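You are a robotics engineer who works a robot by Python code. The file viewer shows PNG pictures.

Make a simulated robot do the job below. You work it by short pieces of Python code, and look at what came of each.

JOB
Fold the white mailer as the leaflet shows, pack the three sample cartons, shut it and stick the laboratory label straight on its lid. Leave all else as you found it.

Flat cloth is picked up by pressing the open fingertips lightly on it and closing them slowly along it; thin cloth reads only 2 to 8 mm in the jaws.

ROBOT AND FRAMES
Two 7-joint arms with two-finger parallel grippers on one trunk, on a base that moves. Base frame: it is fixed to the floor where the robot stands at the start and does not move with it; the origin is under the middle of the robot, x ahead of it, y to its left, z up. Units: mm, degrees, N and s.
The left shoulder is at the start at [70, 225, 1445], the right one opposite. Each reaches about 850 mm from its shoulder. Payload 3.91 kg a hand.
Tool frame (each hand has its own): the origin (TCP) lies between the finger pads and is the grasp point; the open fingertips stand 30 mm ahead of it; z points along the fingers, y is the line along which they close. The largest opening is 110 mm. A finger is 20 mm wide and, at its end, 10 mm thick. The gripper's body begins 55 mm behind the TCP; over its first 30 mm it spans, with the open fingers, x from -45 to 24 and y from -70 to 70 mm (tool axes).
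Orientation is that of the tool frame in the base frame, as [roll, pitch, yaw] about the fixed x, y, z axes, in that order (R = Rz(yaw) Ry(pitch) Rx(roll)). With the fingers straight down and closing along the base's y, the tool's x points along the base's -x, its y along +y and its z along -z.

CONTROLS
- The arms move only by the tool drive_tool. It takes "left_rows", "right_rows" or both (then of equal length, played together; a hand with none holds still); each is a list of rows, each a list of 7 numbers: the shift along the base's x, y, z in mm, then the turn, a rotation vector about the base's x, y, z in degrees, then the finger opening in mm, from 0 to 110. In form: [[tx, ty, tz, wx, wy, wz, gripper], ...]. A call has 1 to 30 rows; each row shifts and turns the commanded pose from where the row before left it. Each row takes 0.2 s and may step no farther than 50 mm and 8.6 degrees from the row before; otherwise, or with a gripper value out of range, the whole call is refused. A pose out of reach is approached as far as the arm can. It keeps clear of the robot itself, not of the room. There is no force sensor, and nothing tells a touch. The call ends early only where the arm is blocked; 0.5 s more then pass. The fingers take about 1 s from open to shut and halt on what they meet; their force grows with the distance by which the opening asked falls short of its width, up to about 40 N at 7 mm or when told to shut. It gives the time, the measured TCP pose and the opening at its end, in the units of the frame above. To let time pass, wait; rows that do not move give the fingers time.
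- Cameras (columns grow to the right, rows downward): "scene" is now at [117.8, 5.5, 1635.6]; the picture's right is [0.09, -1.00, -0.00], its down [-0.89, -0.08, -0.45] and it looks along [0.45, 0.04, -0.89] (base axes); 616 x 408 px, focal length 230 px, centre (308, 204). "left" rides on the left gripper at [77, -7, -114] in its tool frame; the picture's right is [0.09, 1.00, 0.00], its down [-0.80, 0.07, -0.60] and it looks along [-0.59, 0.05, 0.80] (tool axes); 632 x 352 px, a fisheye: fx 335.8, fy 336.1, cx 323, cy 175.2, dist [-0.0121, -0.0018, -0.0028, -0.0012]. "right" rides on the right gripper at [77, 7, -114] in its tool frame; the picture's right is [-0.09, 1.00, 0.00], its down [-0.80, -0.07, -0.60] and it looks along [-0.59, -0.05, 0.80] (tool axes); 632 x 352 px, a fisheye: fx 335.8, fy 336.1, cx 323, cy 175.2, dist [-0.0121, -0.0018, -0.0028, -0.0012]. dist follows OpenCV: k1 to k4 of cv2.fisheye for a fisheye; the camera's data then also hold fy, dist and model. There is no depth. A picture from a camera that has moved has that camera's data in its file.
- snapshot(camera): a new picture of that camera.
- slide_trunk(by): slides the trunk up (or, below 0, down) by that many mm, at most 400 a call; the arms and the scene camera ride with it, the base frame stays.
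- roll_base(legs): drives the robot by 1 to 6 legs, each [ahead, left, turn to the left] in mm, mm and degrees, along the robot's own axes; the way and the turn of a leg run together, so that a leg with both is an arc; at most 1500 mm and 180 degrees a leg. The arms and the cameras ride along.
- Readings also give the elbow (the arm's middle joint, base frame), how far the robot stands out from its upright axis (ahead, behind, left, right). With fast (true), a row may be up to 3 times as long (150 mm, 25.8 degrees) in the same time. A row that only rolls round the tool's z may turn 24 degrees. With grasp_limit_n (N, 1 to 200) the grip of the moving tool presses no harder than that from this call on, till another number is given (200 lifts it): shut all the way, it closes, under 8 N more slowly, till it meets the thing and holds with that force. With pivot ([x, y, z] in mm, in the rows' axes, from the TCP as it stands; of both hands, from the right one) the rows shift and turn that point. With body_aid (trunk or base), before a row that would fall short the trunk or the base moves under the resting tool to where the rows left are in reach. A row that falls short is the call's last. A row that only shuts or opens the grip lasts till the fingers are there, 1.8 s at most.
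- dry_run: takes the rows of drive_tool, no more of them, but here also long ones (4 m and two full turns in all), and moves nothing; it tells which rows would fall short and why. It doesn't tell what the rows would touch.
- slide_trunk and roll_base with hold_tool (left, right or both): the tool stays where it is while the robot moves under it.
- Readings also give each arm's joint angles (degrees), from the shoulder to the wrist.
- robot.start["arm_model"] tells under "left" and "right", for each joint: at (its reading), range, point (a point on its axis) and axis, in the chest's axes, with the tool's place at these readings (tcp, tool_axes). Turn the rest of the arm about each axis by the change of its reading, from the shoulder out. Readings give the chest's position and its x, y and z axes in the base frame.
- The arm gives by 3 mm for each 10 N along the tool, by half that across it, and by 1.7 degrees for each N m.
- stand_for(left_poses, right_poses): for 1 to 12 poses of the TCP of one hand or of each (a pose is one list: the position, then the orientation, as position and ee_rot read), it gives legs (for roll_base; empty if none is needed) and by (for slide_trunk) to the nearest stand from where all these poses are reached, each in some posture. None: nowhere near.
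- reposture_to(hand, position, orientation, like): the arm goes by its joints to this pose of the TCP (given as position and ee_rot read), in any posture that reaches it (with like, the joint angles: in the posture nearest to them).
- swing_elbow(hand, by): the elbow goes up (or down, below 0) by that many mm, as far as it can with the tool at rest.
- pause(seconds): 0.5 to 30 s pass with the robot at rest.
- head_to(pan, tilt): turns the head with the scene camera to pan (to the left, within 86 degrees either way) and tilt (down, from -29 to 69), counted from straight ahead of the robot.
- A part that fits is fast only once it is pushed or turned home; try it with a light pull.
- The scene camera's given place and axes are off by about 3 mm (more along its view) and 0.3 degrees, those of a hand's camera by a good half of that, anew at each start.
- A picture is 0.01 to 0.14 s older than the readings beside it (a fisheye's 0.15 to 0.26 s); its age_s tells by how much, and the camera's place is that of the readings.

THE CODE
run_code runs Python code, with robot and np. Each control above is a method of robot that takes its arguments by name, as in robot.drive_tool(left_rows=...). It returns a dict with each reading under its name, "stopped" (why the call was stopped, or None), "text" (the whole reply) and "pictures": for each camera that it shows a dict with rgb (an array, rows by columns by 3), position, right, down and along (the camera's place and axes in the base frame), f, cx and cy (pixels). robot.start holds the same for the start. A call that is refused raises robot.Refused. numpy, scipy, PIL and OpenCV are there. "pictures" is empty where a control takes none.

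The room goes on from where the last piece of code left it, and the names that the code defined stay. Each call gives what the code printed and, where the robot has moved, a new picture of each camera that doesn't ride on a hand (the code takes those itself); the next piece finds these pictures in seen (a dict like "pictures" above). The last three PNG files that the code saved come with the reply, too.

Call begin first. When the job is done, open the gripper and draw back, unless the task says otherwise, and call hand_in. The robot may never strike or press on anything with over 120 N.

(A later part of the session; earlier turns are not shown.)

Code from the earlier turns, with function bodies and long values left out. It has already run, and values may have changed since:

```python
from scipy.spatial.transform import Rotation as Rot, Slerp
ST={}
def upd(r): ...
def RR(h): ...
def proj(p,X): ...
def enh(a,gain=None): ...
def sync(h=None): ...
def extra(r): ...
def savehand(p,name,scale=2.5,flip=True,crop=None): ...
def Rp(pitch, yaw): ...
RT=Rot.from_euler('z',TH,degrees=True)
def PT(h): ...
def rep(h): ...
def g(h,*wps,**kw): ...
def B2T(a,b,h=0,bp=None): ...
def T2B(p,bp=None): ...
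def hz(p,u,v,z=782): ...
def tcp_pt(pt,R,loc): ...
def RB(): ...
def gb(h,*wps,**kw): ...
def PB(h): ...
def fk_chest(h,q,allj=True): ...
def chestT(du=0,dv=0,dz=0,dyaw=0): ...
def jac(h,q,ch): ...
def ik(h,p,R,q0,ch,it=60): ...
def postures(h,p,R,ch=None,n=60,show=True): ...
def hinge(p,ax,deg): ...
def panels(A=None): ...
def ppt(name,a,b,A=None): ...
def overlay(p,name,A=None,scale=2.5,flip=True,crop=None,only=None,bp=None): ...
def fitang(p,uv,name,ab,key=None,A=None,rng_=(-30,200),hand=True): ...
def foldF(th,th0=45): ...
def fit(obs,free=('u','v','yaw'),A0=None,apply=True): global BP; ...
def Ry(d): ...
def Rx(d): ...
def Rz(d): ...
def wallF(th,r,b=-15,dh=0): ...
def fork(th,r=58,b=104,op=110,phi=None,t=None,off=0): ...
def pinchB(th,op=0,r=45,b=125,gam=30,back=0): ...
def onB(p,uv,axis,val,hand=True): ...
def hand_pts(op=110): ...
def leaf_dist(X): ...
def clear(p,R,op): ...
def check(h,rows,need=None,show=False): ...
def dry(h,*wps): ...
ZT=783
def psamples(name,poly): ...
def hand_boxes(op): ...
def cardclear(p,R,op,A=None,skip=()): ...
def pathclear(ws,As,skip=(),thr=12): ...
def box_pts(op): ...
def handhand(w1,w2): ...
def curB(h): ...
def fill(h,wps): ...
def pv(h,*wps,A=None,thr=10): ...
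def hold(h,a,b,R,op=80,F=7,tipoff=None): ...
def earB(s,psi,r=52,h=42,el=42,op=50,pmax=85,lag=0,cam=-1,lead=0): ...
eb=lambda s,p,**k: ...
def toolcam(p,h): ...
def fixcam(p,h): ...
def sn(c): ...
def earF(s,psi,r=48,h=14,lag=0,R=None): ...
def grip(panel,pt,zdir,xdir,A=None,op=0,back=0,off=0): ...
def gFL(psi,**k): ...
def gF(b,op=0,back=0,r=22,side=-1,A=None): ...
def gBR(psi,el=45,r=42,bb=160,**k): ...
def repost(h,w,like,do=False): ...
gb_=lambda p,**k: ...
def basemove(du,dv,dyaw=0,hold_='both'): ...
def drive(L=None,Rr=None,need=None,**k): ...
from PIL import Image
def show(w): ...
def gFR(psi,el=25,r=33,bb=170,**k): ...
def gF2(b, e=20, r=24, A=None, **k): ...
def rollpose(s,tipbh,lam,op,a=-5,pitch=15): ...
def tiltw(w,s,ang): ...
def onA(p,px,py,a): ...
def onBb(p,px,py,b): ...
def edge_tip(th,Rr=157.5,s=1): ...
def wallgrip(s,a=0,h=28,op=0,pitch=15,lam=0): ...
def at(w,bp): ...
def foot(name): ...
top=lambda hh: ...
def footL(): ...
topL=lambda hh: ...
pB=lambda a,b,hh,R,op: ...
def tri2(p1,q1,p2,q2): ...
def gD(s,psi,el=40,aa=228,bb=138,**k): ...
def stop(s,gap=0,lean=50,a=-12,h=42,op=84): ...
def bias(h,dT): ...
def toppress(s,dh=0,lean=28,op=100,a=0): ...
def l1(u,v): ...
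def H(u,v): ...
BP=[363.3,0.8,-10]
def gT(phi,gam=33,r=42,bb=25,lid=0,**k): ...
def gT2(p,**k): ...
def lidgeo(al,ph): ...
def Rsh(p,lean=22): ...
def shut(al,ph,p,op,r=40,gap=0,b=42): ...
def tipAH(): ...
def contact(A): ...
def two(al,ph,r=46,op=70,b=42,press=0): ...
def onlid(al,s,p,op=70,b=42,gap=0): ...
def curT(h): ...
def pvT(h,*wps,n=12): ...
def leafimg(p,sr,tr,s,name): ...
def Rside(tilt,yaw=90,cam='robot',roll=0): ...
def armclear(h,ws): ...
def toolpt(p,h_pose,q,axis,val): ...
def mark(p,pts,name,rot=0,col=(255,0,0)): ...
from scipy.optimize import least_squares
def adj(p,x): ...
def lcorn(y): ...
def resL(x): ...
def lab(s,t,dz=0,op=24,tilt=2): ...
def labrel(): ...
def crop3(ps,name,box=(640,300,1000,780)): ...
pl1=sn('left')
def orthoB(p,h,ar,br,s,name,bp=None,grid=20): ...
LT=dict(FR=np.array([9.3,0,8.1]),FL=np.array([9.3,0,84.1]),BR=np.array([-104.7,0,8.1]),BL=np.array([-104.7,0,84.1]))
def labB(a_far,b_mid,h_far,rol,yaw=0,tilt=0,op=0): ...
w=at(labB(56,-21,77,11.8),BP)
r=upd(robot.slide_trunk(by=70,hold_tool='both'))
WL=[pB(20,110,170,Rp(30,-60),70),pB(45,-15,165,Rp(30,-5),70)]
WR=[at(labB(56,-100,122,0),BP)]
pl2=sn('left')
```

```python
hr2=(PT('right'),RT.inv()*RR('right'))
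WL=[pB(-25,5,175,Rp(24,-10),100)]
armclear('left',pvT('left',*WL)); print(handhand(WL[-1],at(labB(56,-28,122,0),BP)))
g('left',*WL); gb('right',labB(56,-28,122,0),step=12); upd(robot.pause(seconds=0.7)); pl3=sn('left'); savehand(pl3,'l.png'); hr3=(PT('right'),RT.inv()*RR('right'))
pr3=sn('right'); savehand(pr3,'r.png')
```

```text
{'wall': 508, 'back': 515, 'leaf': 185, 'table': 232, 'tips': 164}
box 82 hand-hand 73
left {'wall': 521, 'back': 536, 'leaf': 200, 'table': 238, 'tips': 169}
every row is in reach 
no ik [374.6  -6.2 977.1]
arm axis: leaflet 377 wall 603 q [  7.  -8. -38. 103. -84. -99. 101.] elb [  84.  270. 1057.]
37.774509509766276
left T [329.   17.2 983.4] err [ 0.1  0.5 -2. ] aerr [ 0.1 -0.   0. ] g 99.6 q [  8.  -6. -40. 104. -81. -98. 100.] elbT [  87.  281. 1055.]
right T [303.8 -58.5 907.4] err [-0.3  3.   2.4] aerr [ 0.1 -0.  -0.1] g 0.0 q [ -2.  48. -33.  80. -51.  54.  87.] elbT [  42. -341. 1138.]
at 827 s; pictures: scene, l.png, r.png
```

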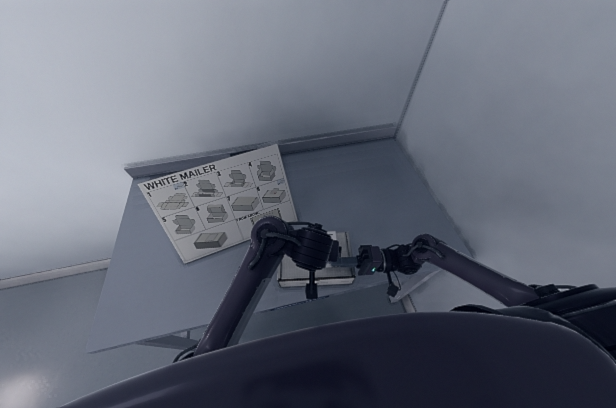

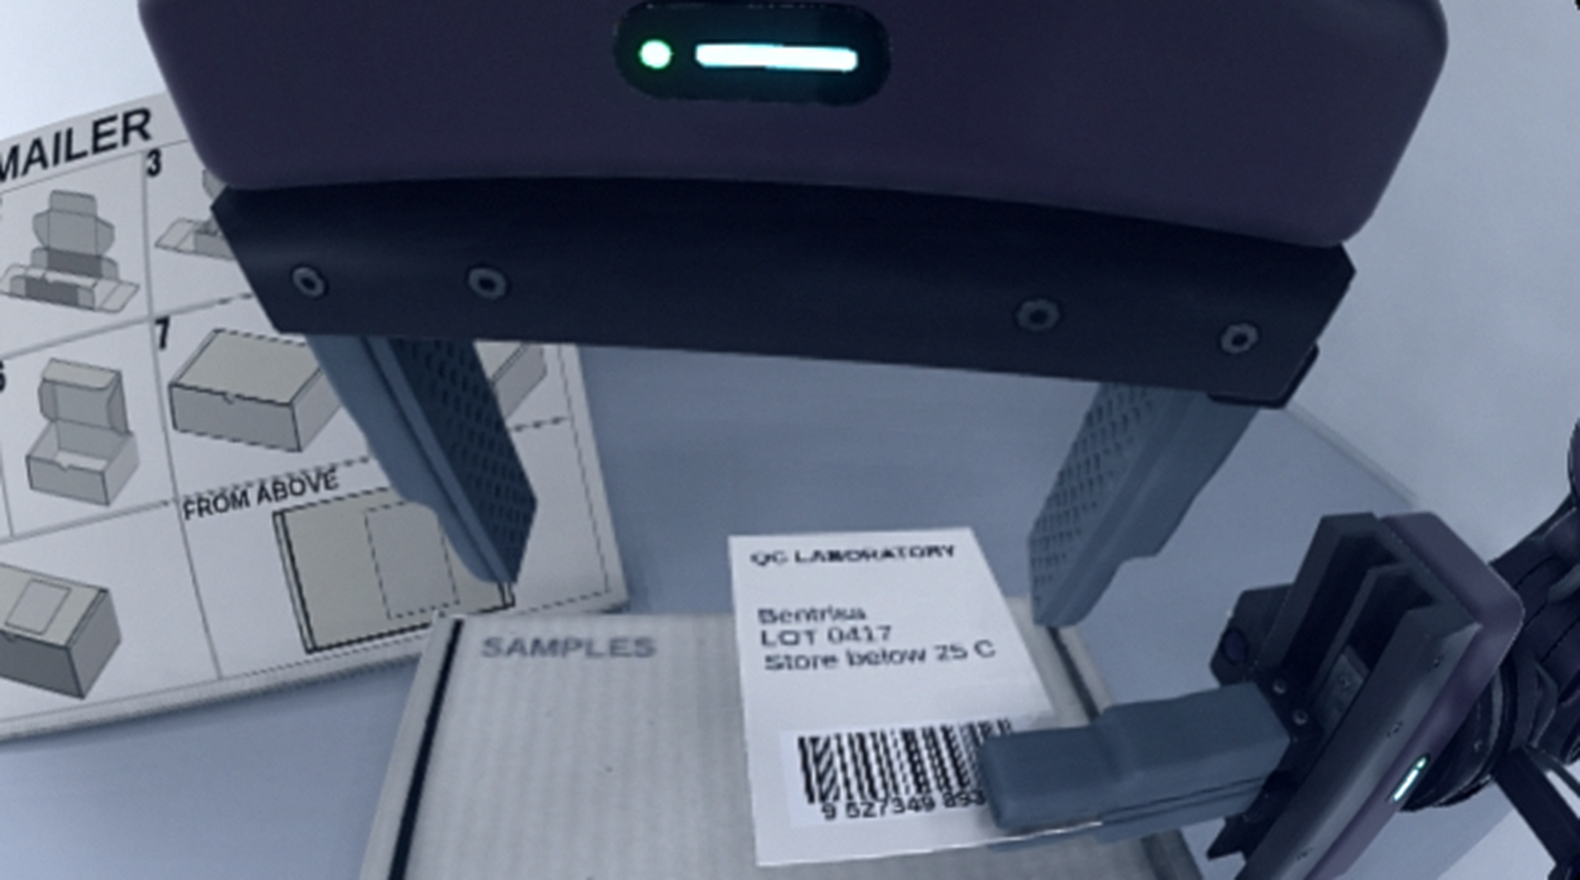

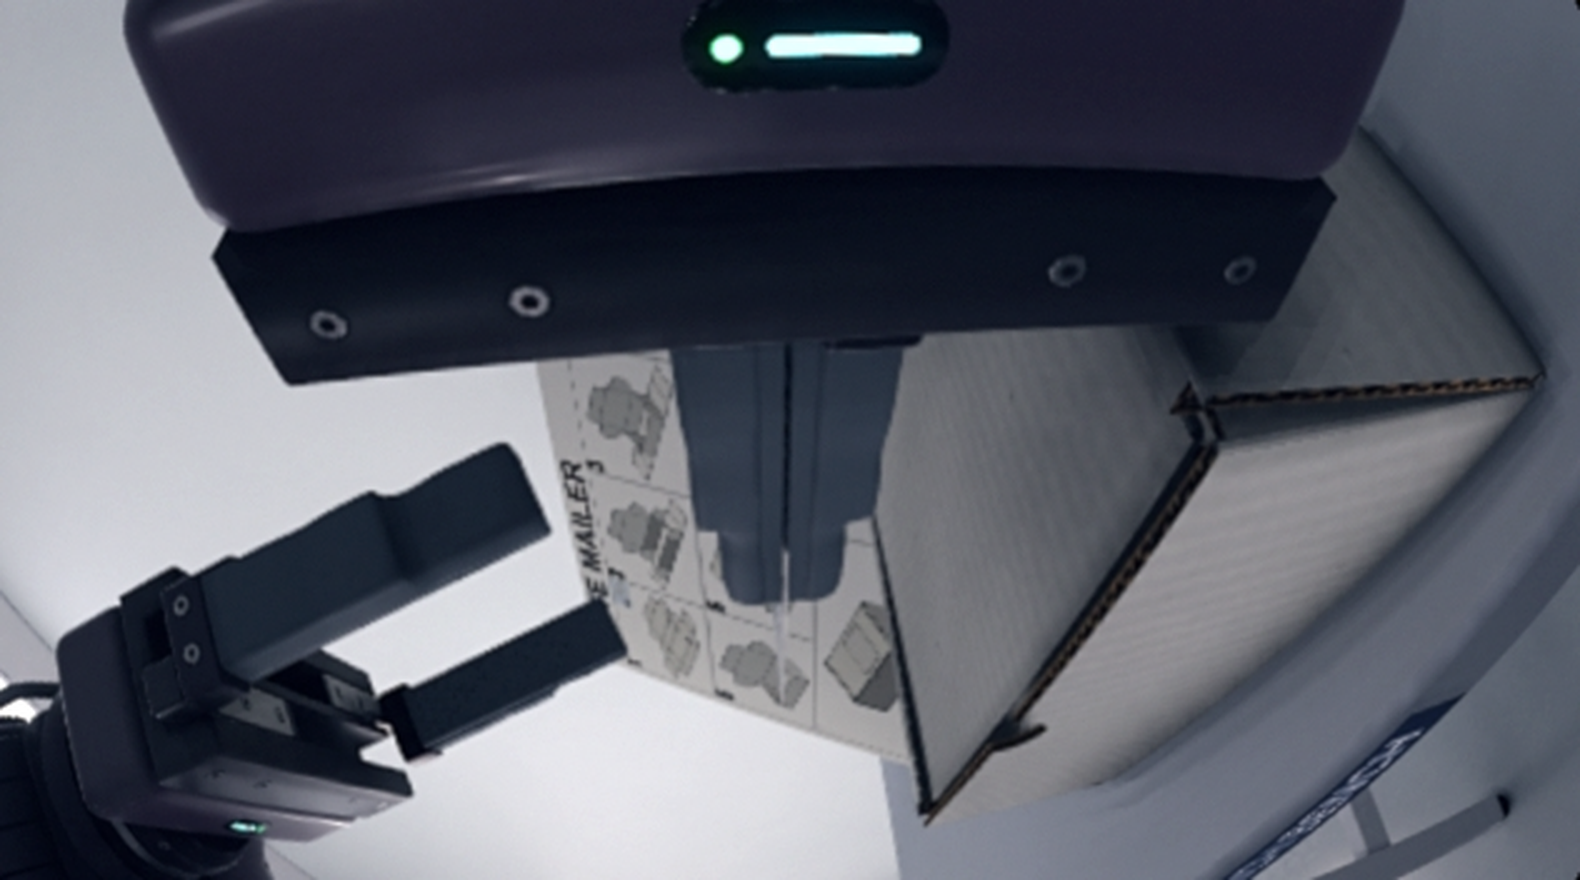

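```python
def fitlab(p,o,x0):
    def C(x):
        R=Rot.from_euler('xyz',x[3:6],degrees=True); return {k:x[:3]+R.apply(v) for k,v in dict(BL=[0,38,0],BR=[0,-38,0],FL=[-114.2,38,0],FR=[-114.2,-38,0]).items()}
    f=lambda x:np.concatenate([proj(p,B2T(*C(x)[k]))-np.array(H(*q)) for k,q in o.items()])
    s=least_squares(f,x0); print('far mid',s.x[:3].round(1),'rx,ry,rz',s.x[3:].round(2),'res',s.fun.round(1)); return s.x
def predlab():
    R=RB().inv()*RT.inv()*RR('right'); P_=PB('right'); c={k:P_+R.apply(v) for k,v in LT.items()}
    print('pred',{k:v.round(1) for k,v in c.items()}); return c
c=predlab()
x=fitlab(pl3,dict(BL=(728,535),BR=(971,528),FL=(757,865),FR=(1102,824)),[56,-25,124,0,0,0])
orthoB(pl3,124,(-80,100),(-140,140),4,'o1.png'); orthoB(pl3,77,(-80,100),(-140,140),4,'o2.png');
```

```text
pred {'FR': array([-58.6, -63.1, 124.9]), 'FL': array([-58.5,  12.9, 124.9]), 'BR': array([ 55.4, -63.3, 124.9]), 'BL': array([ 55.5,  12.7, 124.9])}
far mid [ 54.5 -28.  122.6] rx,ry,rz [ 0.2 -0.2 -0.2] res [-0.3 -0.   0.4  0.1  0.1  0.  -0.1 -0.1]
at 827 s; pictures: o1.png, o2.png
```

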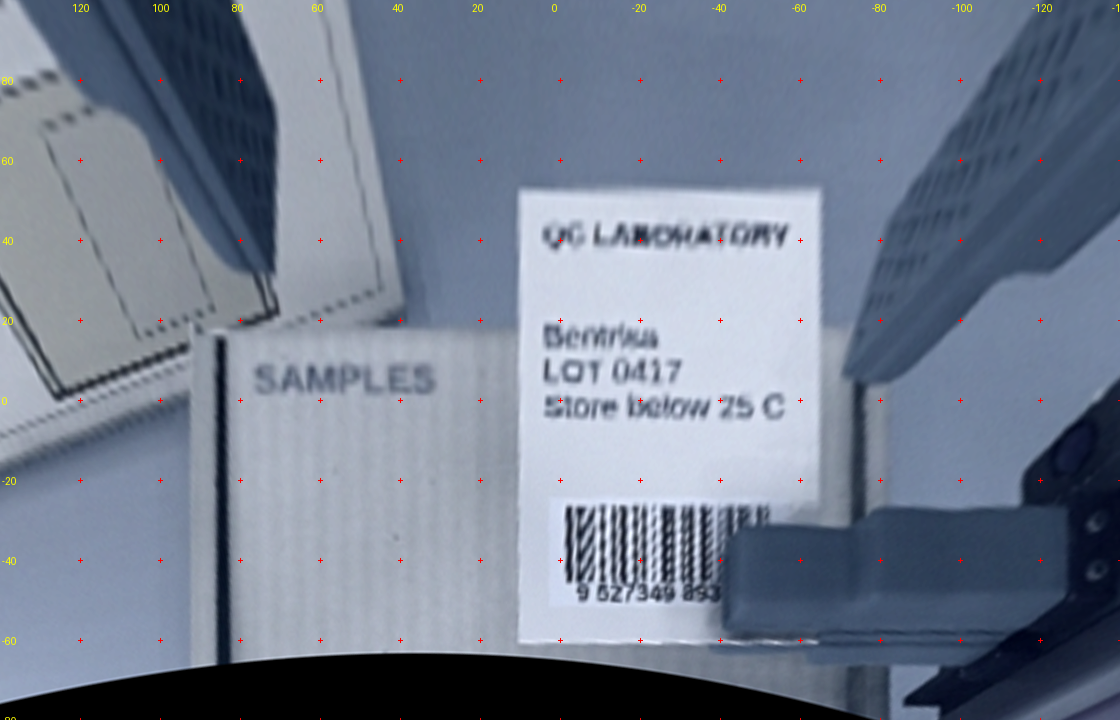

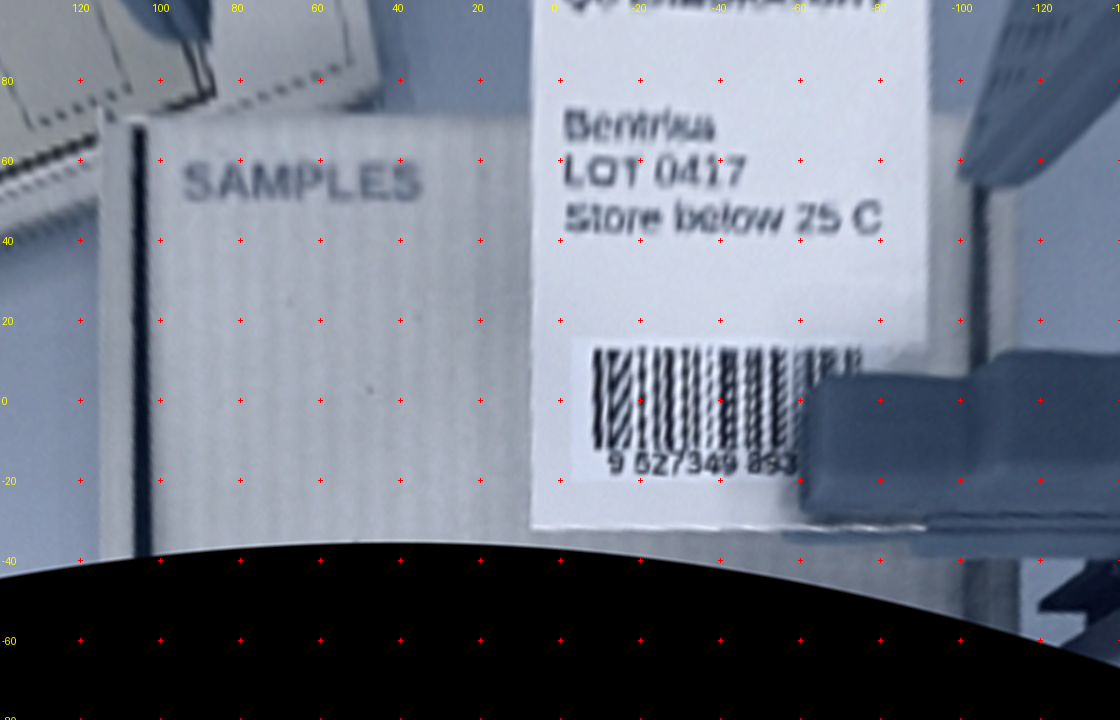

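```python
for n,(pa,qa,pb,qb) in dict(speck=(pl1,(750,745),pl3,(609,769)),speck2=(pl1,(657,801),pl3,(546,712)),Slast=(pl1,(570,698),pl3,(647,647)),Sfirst=(pl1,(522,858),pl3,(490,647)),frontR=(pl1,(975,433),pr3,(1205,437))).items():
    X,e=tri2(pa,qa,pb,qb); print(n,T2B(X).round(1),e)
def labE(a_mid,b_left,h_left,tilt=13.5,rol=-1.2,yaw=0.2,op=0):
    "B waypoint: middle of the label's left edge"
    R=Rot.from_euler('z',yaw,degrees=True)*Rot.from_euler('y',rol,degrees=True)*Rside(tilt,90,'robot')
    return (tcp_pt(np.array([a_mid,b_left,h_left],float),R,(LT['FL']+LT['BL'])/2),R,op)
def presE(a,b,h,lean=22,op=76,rol=-1.2):
    R=Rot.from_euler('y',rol,degrees=True)*Rp(lean,-90); return (tcp_pt(np.array([a,b,h],float),R,[8.5,0,30]),R,op)
wr=at(labE(0,17,75.5),BP); wl=at(presE(0,9,77),BP); print(wr[0],wl[0],handhand(wr,wl))
postures('right',wr[0],wr[1],n=20); print('left'); postures('left',wl[0],wl[1],n=20)
WL=[pB(-5,60,165,Rp(27,-50),100),at(presE(0,60,125,op=100),BP)]
armclear('left',pvT('left',*WL))
```

```text
speck [ 4.  47.5 75.5] 0.5
speck2 [25.4 68.3 76.9] 0.4
Slast [55.5 37.7 75.7] 0.9
Sfirst [54.6 90.8 77.7] 1.5
frontR [ -74.2 -106.6   73.9] 2.0
[306.5 -52.6 877.1] [365.7  16.  891. ] 27.90540893212694
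[ -8.  25.   2.  74. -84.  15.  70.] elb [  16. -254. 1076.]
[ -7.  39. -17.  80. -66.  30.  79.] elb [  23. -309. 1109.]
[ -1.  51. -38.  85. -43.  41.  93.] elb [  45. -352. 1148.]
[  7.  57. -54.  87. -27.  44. 103.] elb [  66. -369. 1173.]
[  53.   56. -128.   86.   33.   43.  140.] elb [ 169. -367. 1228.]
left
[ 30.   6. -48.  77. -76. -46.  23.] elb [ 193.  340. 1097.]
[ 40.  11. -63.  78. -71. -34.  32.] elb [ 228.  364. 1127.]
[ 49.  13. -76.  80. -65. -25.  39.] elb [ 255.  375. 1157.]
[ 63.  14. -96.  82. -54. -12.  50.] elb [ 292.  377. 1214.]
[ -0. -21. -13.  85. -37. -87. -50.] elb [  49.  213. 1070.]
{'wall': 542, 'back': 483, 'leaf': 146, 'table': 200, 'tips': 127}
box 44 hand-hand 37
left {'wall': 547, 'back': 483, 'leaf': 146, 'table': 200, 'tips': 127}
left hand would fall short: row 3, 4, 5, 6 (row 3: the arm would meet the robot's body; short by 12.0 mm and 7.0 degrees; another posture of the arm reaches the last pose; with body_aid the robot looks for a place from which the rows are in reach) 
no ik [363.3  74.6 971.5]
no ik [364.4  73.7 968.2]
no ik [365.5  72.9 965. ]
no ik [366.5  72.1 961.7]
no ik [367.6  71.3 958.5]
no ik [368.7  70.4 955.2]
no ik [369.7  69.6 952. ]
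no ik [370.8  68.8 948.7]
no ik [371.9  67.9 945.5]
no ik [373.   67.1 942.2]
no ik [374.   66.3 939. ]
Traceback (most recent call last):
  File "code239", line 12, in <module>
    armclear('left',pvT('left',*WL))
    ~~~~~~~~^^^^^^^^^^^^^^^^^^^^^^^^
  File "code211", line 10, in armclear
    print('arm axis: leaflet',round(m),'wall',round(mw),'q',q.round(),'elb',pts[3].round())
                                                                            ~~~^^^
TypeError: 'NoneType' object is not subscriptable
at 827 s; pictures: scene
```

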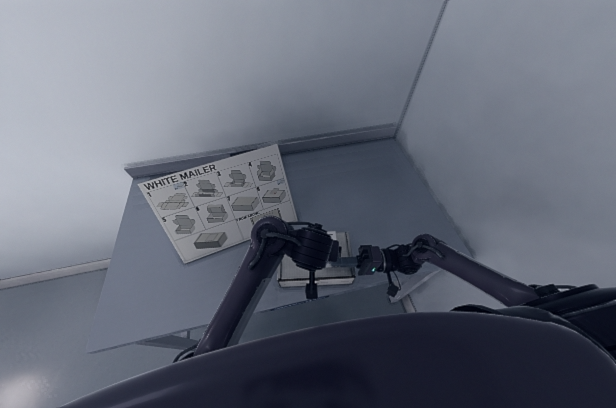

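```python
end=at(presE(0,60,125,op=100),BP)
for WL in ([pB(45,-5,165,Rp(30,-5),100),pB(20,110,170,Rp(30,-60),100),end],
           [pB(60,40,165,Rp(45,-10),100),pB(50,70,160,Rp(45,-60),100),end],
           [pB(60,60,165,Rp(45,-10),100),pB(60,80,150,Rp(40,-50),100),pB(30,80,140,Rp(30,-85),100),end]):
    ws=pvT('left',*WL)
    try: armclear('left',ws)
    except Exception as e: print(e)
```

```text
{'wall': 515, 'back': 469, 'leaf': 133, 'table': 200, 'tips': 127}
box 44 hand-hand 36
left {'wall': 515, 'back': 469, 'leaf': 133, 'table': 200, 'tips': 127}
every row is in reach 
arm axis: leaflet 280 wall 610 q [ 52.  22. -72.  91. -72. -21.  44.] elb [ 256.  421. 1178.]
{'wall': 538, 'back': 452, 'leaf': 115, 'table': 183, 'tips': 127}
box 44 hand-hand 38
left {'wall': 546, 'back': 452, 'leaf': 115, 'table': 183, 'tips': 127}
every row is in reach 
arm axis: leaflet 268 wall 638 q [  89.   18. -122.   97.  -37.    3.   68.] elb [ 320.  399. 1336.]
{'wall': 540, 'back': 444, 'leaf': 103, 'table': 187, 'tips': 127}
box 44 hand-hand 38
left {'wall': 553, 'back': 444, 'leaf': 103, 'table': 187, 'tips': 127}
every row is in reach 
arm axis: leaflet 242 wall 639 q [  84.   20. -115.   96.  -43.    1.   64.] elb [ 315.  411. 1313.]
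at 827 s; pictures: scene
```

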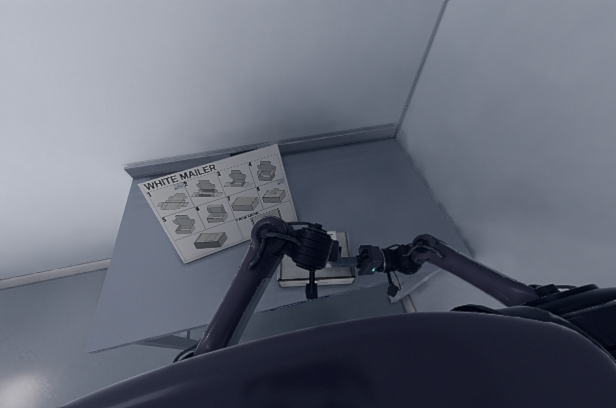

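```python
end=at(presE(0,65,125,op=100),BP)
WL=[pB(60,60,170,Rp(45,-10),100),pB(60,90,155,Rp(40,-50),100),pB(30,85,140,Rp(30,-85),100),end]
g('left',*WL,step=25); upd(robot.pause(seconds=0.7)); pl4=sn('left'); savehand(pl4,'l.png')
print(T2B(pl4['position']))
```

```text
left T [374.2  72.8 939.7] err [-0.6  1.5  0.7] aerr [ 0.4 -0.2  0.1] g 99.6 q [  83.   22. -113.   98.  -46.   -2.   63.] elbT [ 313.  425. 1304.]
[ -7.6 182.  234. ]
at 832 s; pictures: scene, l.png
```

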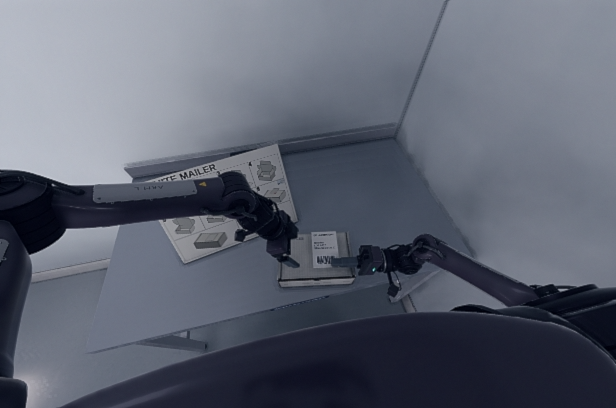

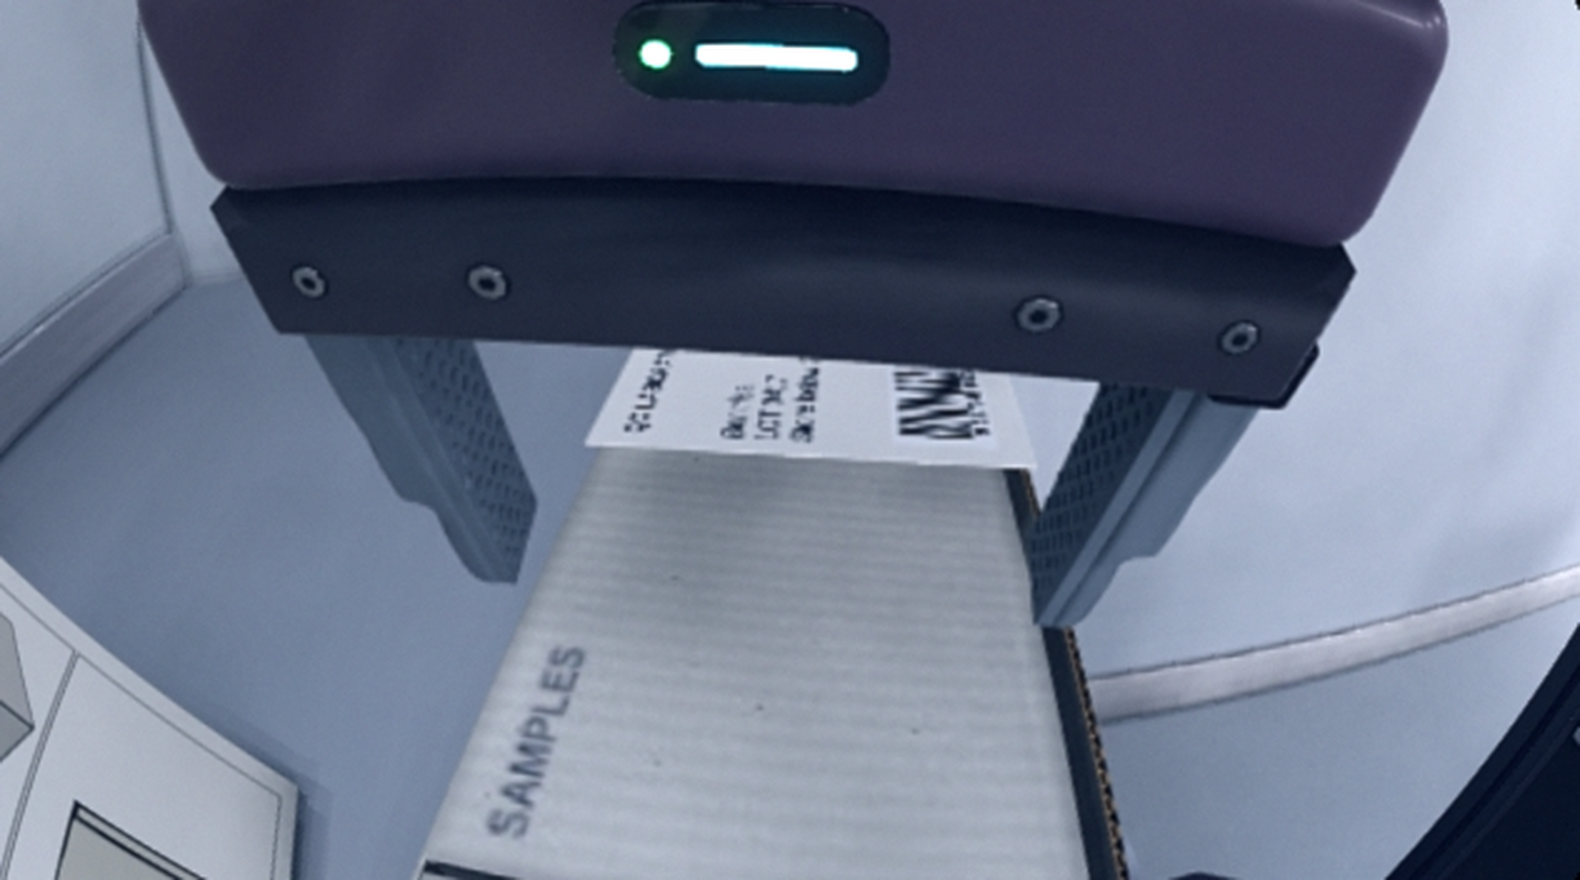

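```python
WR=[at(labE(0.5,13,105),BP),at(labE(0.5,17,84),BP)]
armclear('right',pvT('right',*WR))
g('right',WR[0],step=8,astep=4); g('right',WR[1],step=5); upd(robot.pause(seconds=0.7))
pl5=sn('left'); savehand(pl5,'l.png'); pr5=sn('right'); savehand(pr5,'r.png'); c=predlab()
```

```text
{'wall': 288, 'back': 571, 'leaf': 237, 'table': 50, 'tips': 90}
box 8 hand-hand 85
right {'wall': 292, 'back': 571, 'leaf': 237, 'table': 50, 'tips': 90}
every row is in reach 
arm axis: leaflet 398 wall 237 q [ -4.  49. -31.  86. -48.  38.  91.] elb [  36. -346. 1143.]
right T [305.5 -54.1 906.7] err [-0.9  2.5  0.1] aerr [ 0.   0.1 -0. ] g 0.0 q [ -8.  52. -26.  92. -48.  37.  94.] elbT [  23. -354. 1152.]
right T [306.5 -49.5 886.8] err [-0.5  3.1  1.2] aerr [ 0.   0.1 -0. ] g 0.0 q [ -6.  49. -30.  87. -48.  38.  91.] elbT [  31. -346. 1143.]
pred {'FR': array([-57.6, -54.2, 101.8]), 'FL': array([-57.5,  19.7,  84.1]), 'BR': array([ 56.4, -53.8, 104. ]), 'BL': array([56.5, 20.1, 86.3])}
at 836 s; pictures: scene, l.png, r.png
```

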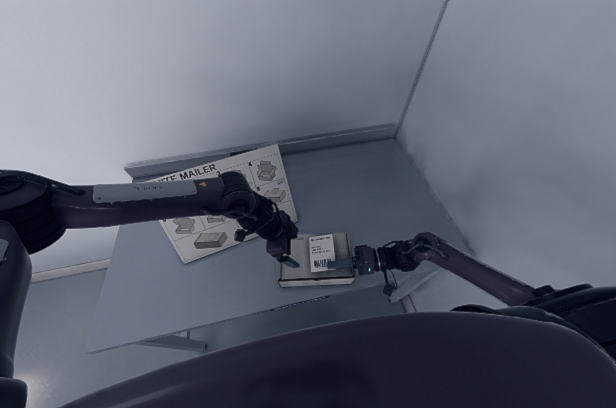

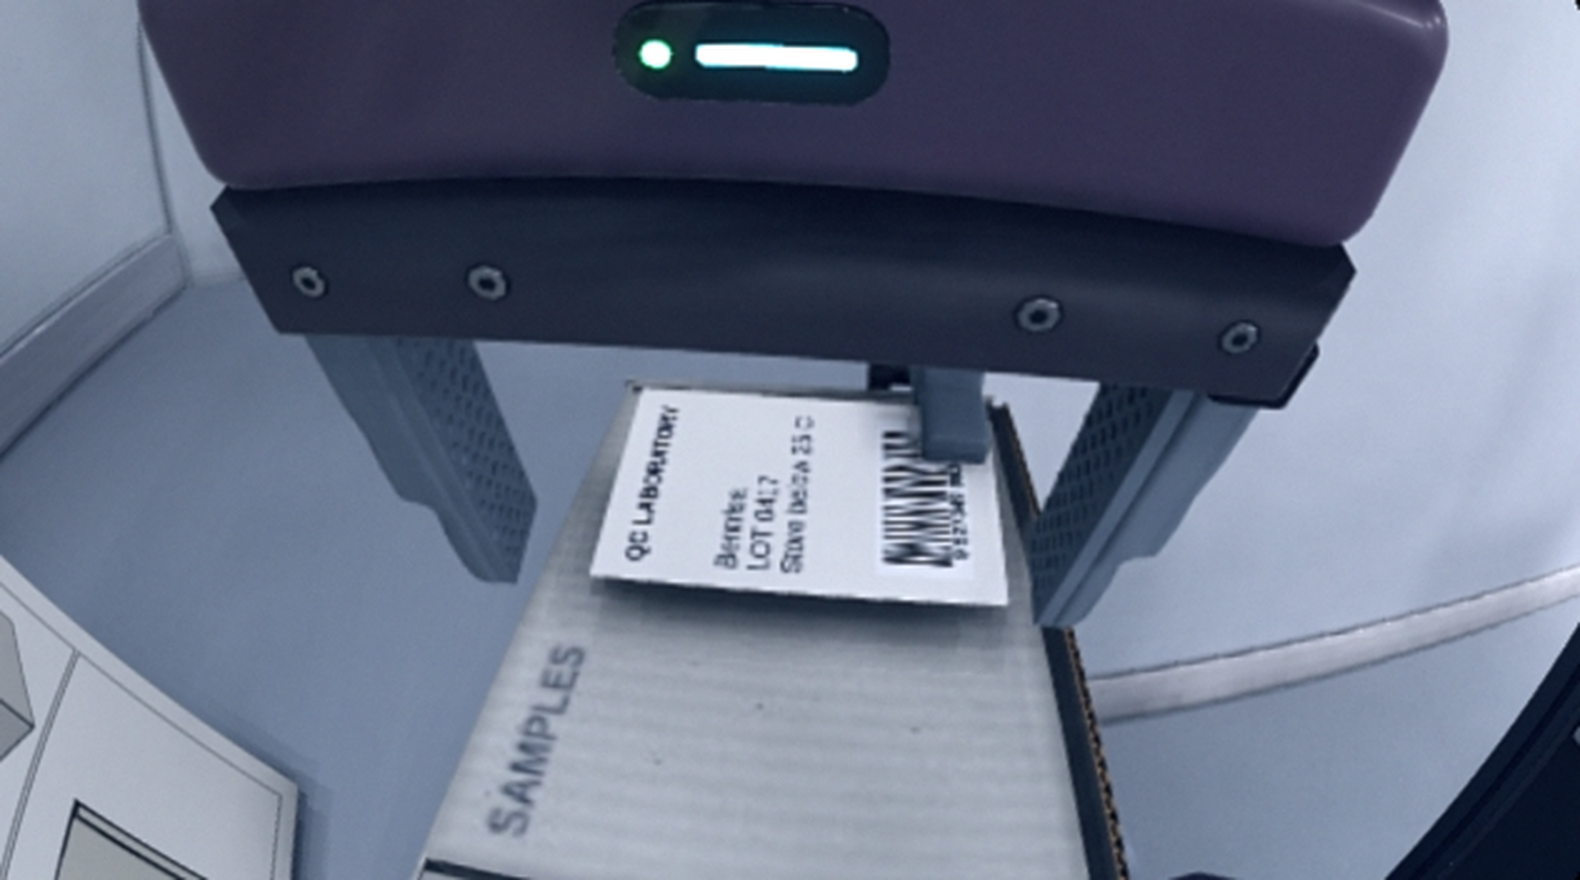

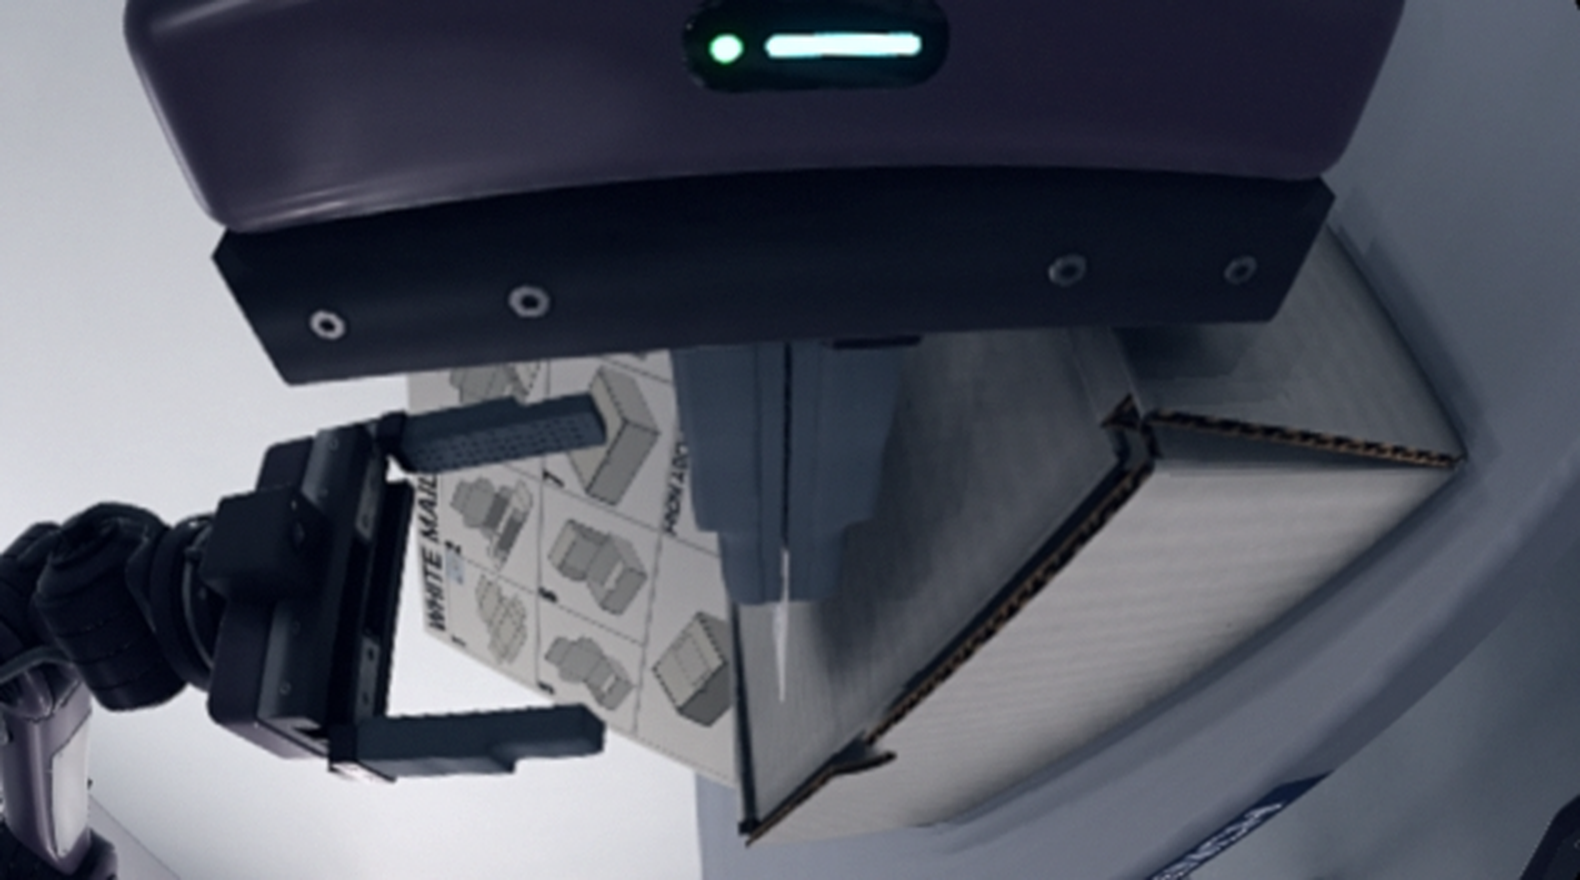

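```python
for n,q,h_ in [('BL',(590,575),85),('FL',(1007,604),83),('BR',(641,388),102.7),('speck',(760,707),75.5),('speck2',(657,760),76),('Slast',(569,659),76.5)]:
    print(n,T2B(hz(pl5,*q,ZT+h_)).round(1))
X,e=tri2(pl5,(1007,604),pr5,(782,699)); print('FL tri',T2B(X).round(1),e)
X,e=tri2(pl5,(760,707),pl3,(609,769)); print('speck tri',T2B(X).round(1),e)
x=fitlab(pl5,dict(BL=(590,575),BR=(641,388),FL=(1007,604),FR=(987,408)),[56,-20,94,-13,-1,0])
orthoB(pl5,75.5,(-90,90),(-120,120),4.5,'o1.png');
```

```text
BL [55.  16.7 85. ]
FL [-58.2  16.3  83. ]
BR [ 55.4 -57.6 102.7]
speck [ 5.3 49.8 75.5]
speck2 [27.1 69.  76. ]
Slast [55.7 40.6 76.5]
FL tri [-57.9  19.6  85.7] 1.5
speck tri [ 5.4 48.  73.3] 0.0
far mid [ 55.5 -21.6  92.9] rx,ry,rz [-14.4  -0.5  -0.3] res [ 0.2 -0.2 -0.4  0.2 -0.2  0.   0.3 -0. ]
at 836 s; pictures: o1.png
```

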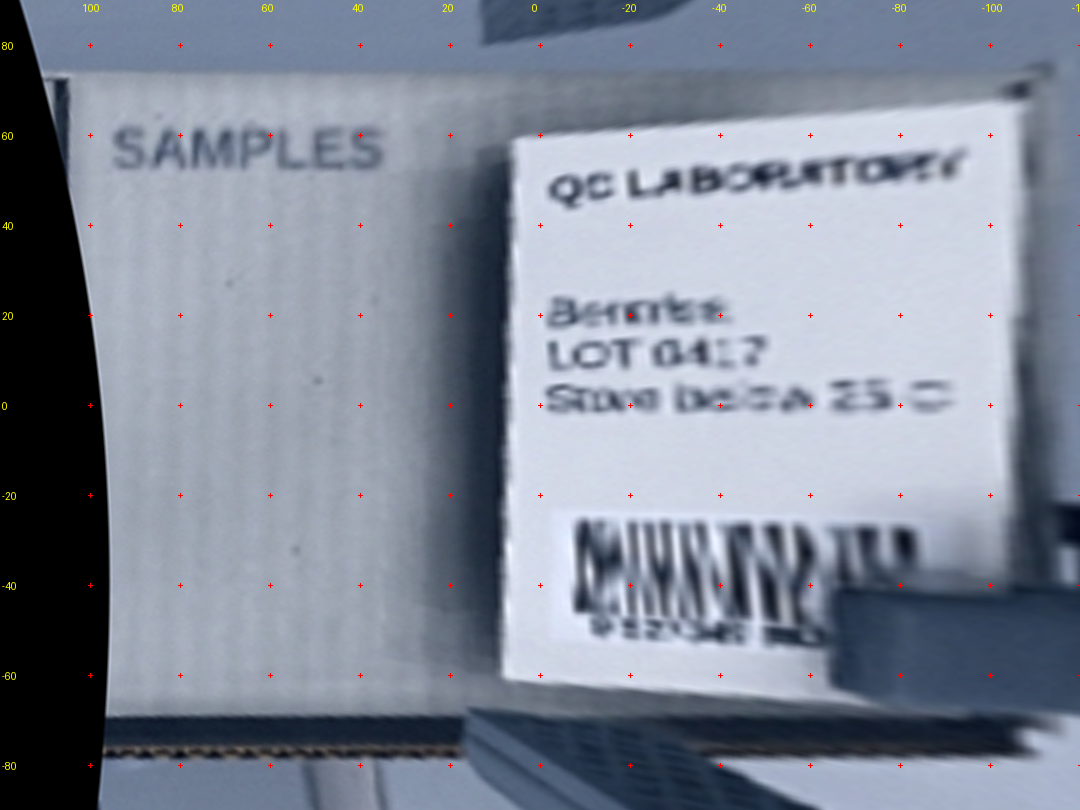

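```python
def cropL(ps,name,box=(520,480,1080,680),vertical=True,sc=1.5):
    ims=[Image.fromarray(enh(p['rgb'])).rotate(180).resize((1580,880),Image.LANCZOS).crop(box) for p in ps]
    W=Image.new('RGB',(ims[0].width,sum(i.height for i in ims))); y=0
    for i in ims: W.paste(i,(0,y)); y+=i.height
    W.resize((int(W.width*sc),int(W.height*sc)),Image.LANCZOS).save(name)
Ls=[pl5]; Rs=[pr5]
for h_ in (80,78):
    gb('right',labE(2,18.5,h_),step=2); upd(robot.pause(seconds=0.6)); Ls.append(sn('left')); Rs.append(sn('right')); predlab()
cropL(Ls,'l.png'); crop3(Rs,'r2.png',(660,480,1000,860))
```

```text
right T [308.5 -50.9 882.2] err [-0.2  0.5  0.6] aerr [ 0.   0.1 -0. ] g 0.0 q [ -5.  49. -31.  86. -48.  38.  90.] elbT [  35. -342. 1142.]
pred {'FR': array([-55.4, -55. ,  97.1]), 'FL': array([-55.3,  18.9,  79.4]), 'BR': array([ 58.6, -54.6,  99.3]), 'BL': array([58.7, 19.3, 81.6])}
right T [308.9 -49.7 880.8] err [0.1 1.7 1.2] aerr [ 0.   0.1 -0. ] g 0.0 q [ -4.  49. -31.  86. -49.  38.  90.] elbT [  34. -342. 1140.]
pred {'FR': array([-55.1, -53.8,  95.8]), 'FL': array([-55.1,  20.1,  78.1]), 'BR': array([ 58.8, -53.4,  98. ]), 'BL': array([58.9, 20.5, 80.3])}
at 838 s; pictures: scene, l.png, r2.png
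```

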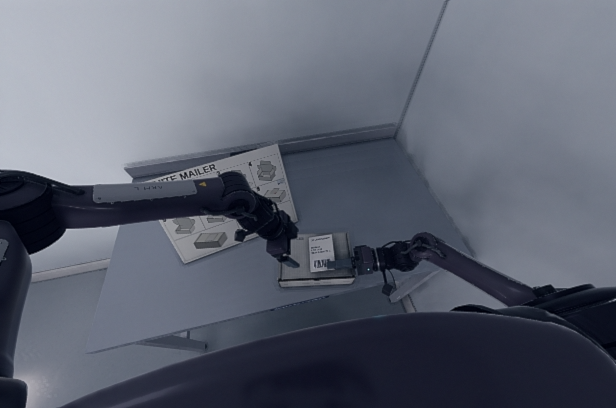

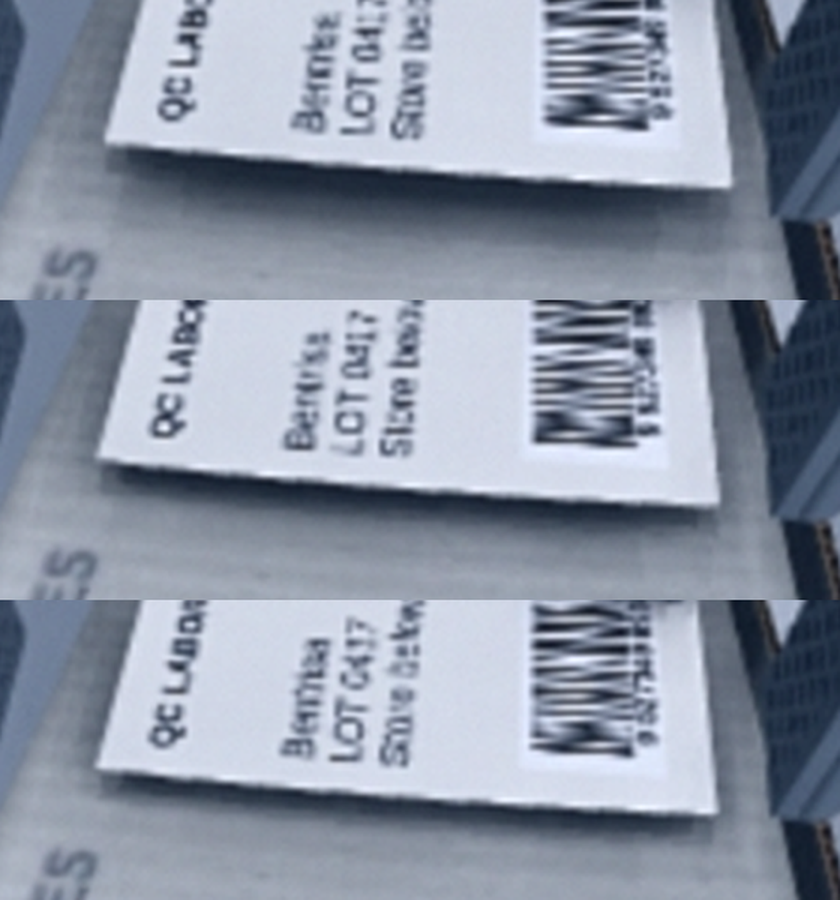

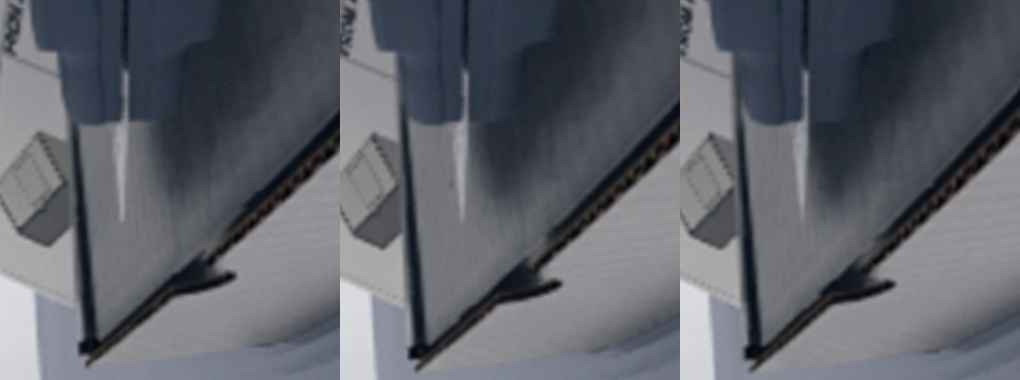

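```python
Ls=Ls[-1:]; Rs=Rs[-1:]
for h_ in (76,74.8):
    gb('right',labE(2,18,h_),step=1); upd(robot.pause(seconds=0.6)); Ls.append(sn('left')); Rs.append(sn('right')); predlab()
cropL(Ls,'l.png'); crop3(Rs,'r2.png',(660,480,1000,860))
```

```text
right T [308.  -49.9 878. ] err [-0.6  2.1  0.4] aerr [0.1 0.1 0. ] g 0.0 q [ -4.  48. -31.  85. -49.  38.  90.] elbT [  34. -341. 1140.]
pred {'FR': array([-55.9, -54. ,  93.1]), 'FL': array([-55.7,  19.9,  75.4]), 'BR': array([ 58. , -53.8,  95.3]), 'BL': array([58.3, 20.1, 77.6])}
right T [308.2 -49.7 878.2] err [-0.5  2.2  1.8] aerr [-0.1  0.1 -0.1] g 0.0 q [ -4.  48. -31.  85. -49.  38.  90.] elbT [  34. -341. 1140.]
pred {'FR': array([-56.7, -54. ,  93.6]), 'FL': array([-56.5,  19.9,  75.9]), 'BR': array([ 57.2, -53.8,  95.8]), 'BL': array([57.5, 20.1, 78.1])}
at 841 s; pictures: scene, l.png, r2.png
```

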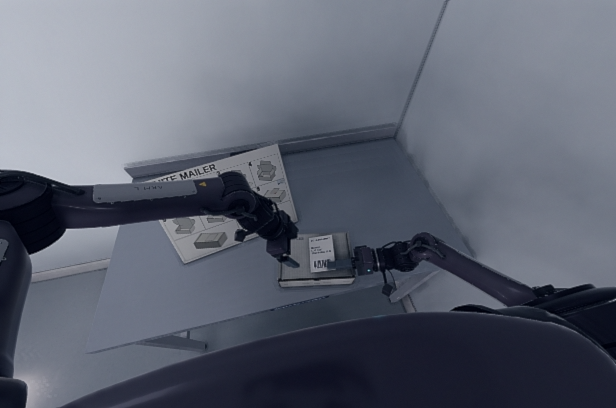

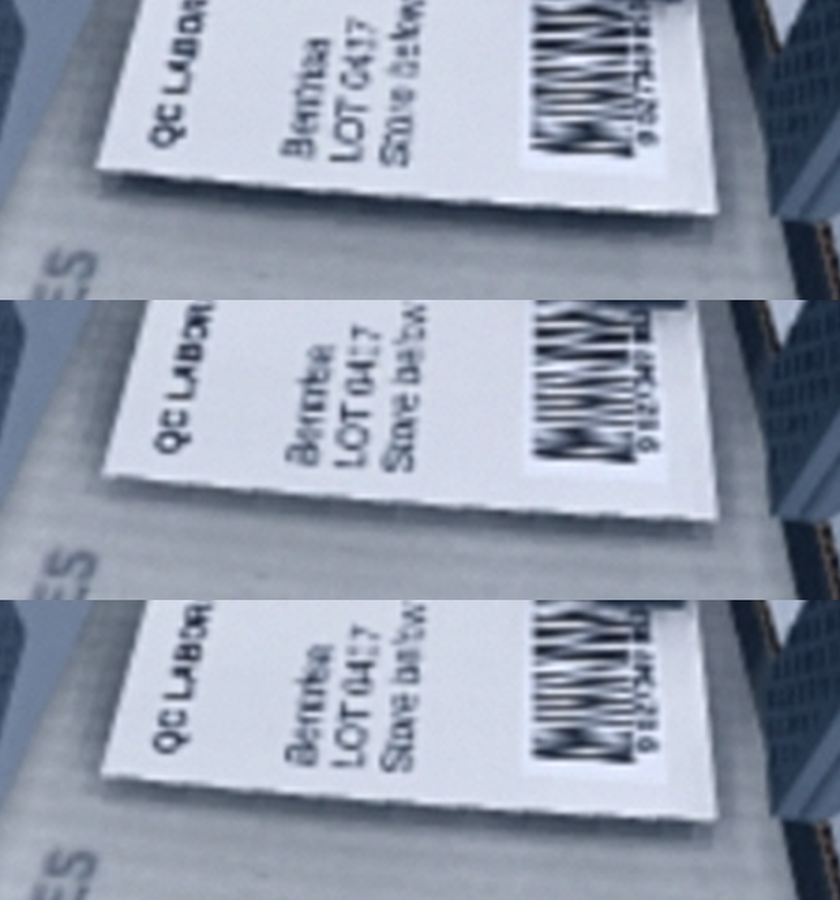

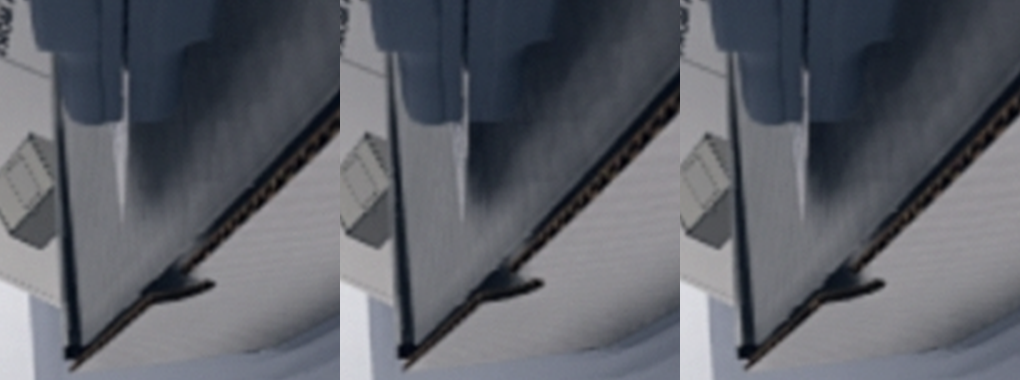

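```python
WL=[at(presE(0,14,100,op=76),BP),at(presE(0,10,87,op=76),BP)]
pvT('left',*WL)
g('left',WL[0],step=15); g('left',WL[1],step=5); upd(robot.pause(seconds=0.6)); pl6=sn('left'); savehand(pl6,'l.png'); pr6=sn('right'); savehand(pr6,'r.png')
def ltips():
    R=RB().inv()*RT.inv()*RR('left'); o=ST['left_opening']; print('left tips',[(PB('left')+R.apply([8.5,s*(o/2+4),30])).round(1) for s in(-1,1)])
ltips()
```

```text
{'wall': 576, 'back': 483, 'leaf': 146, 'table': 162, 'tips': 89}
box 6 hand-hand 25
left {'wall': 576, 'back': 487, 'leaf': 152, 'table': 162, 'tips': 89}
every row is in reach 
left T [366.6  20.6 912.8] err [ 0.1 -0.3 -1.2] aerr [ 0.3 -0.1  0.2] g 76.0 q [  78.   12. -112.   90.  -45.   -4.   65.] elbT [ 321.  376. 1279.]
left T [366.6  17.9 900.3] err [ 0.8  1.  -0.7] aerr [ 0.3 -0.1  0.2] g 76.0 q [  77.   11. -112.   88.  -44.   -4.   64.] elbT [ 317.  367. 1270.]
left tips [array([-41.4,  11.2,  85.4]), array([42.6, 11.5, 87.4])]
at 844 s; pictures: scene, l.png, r.png
```

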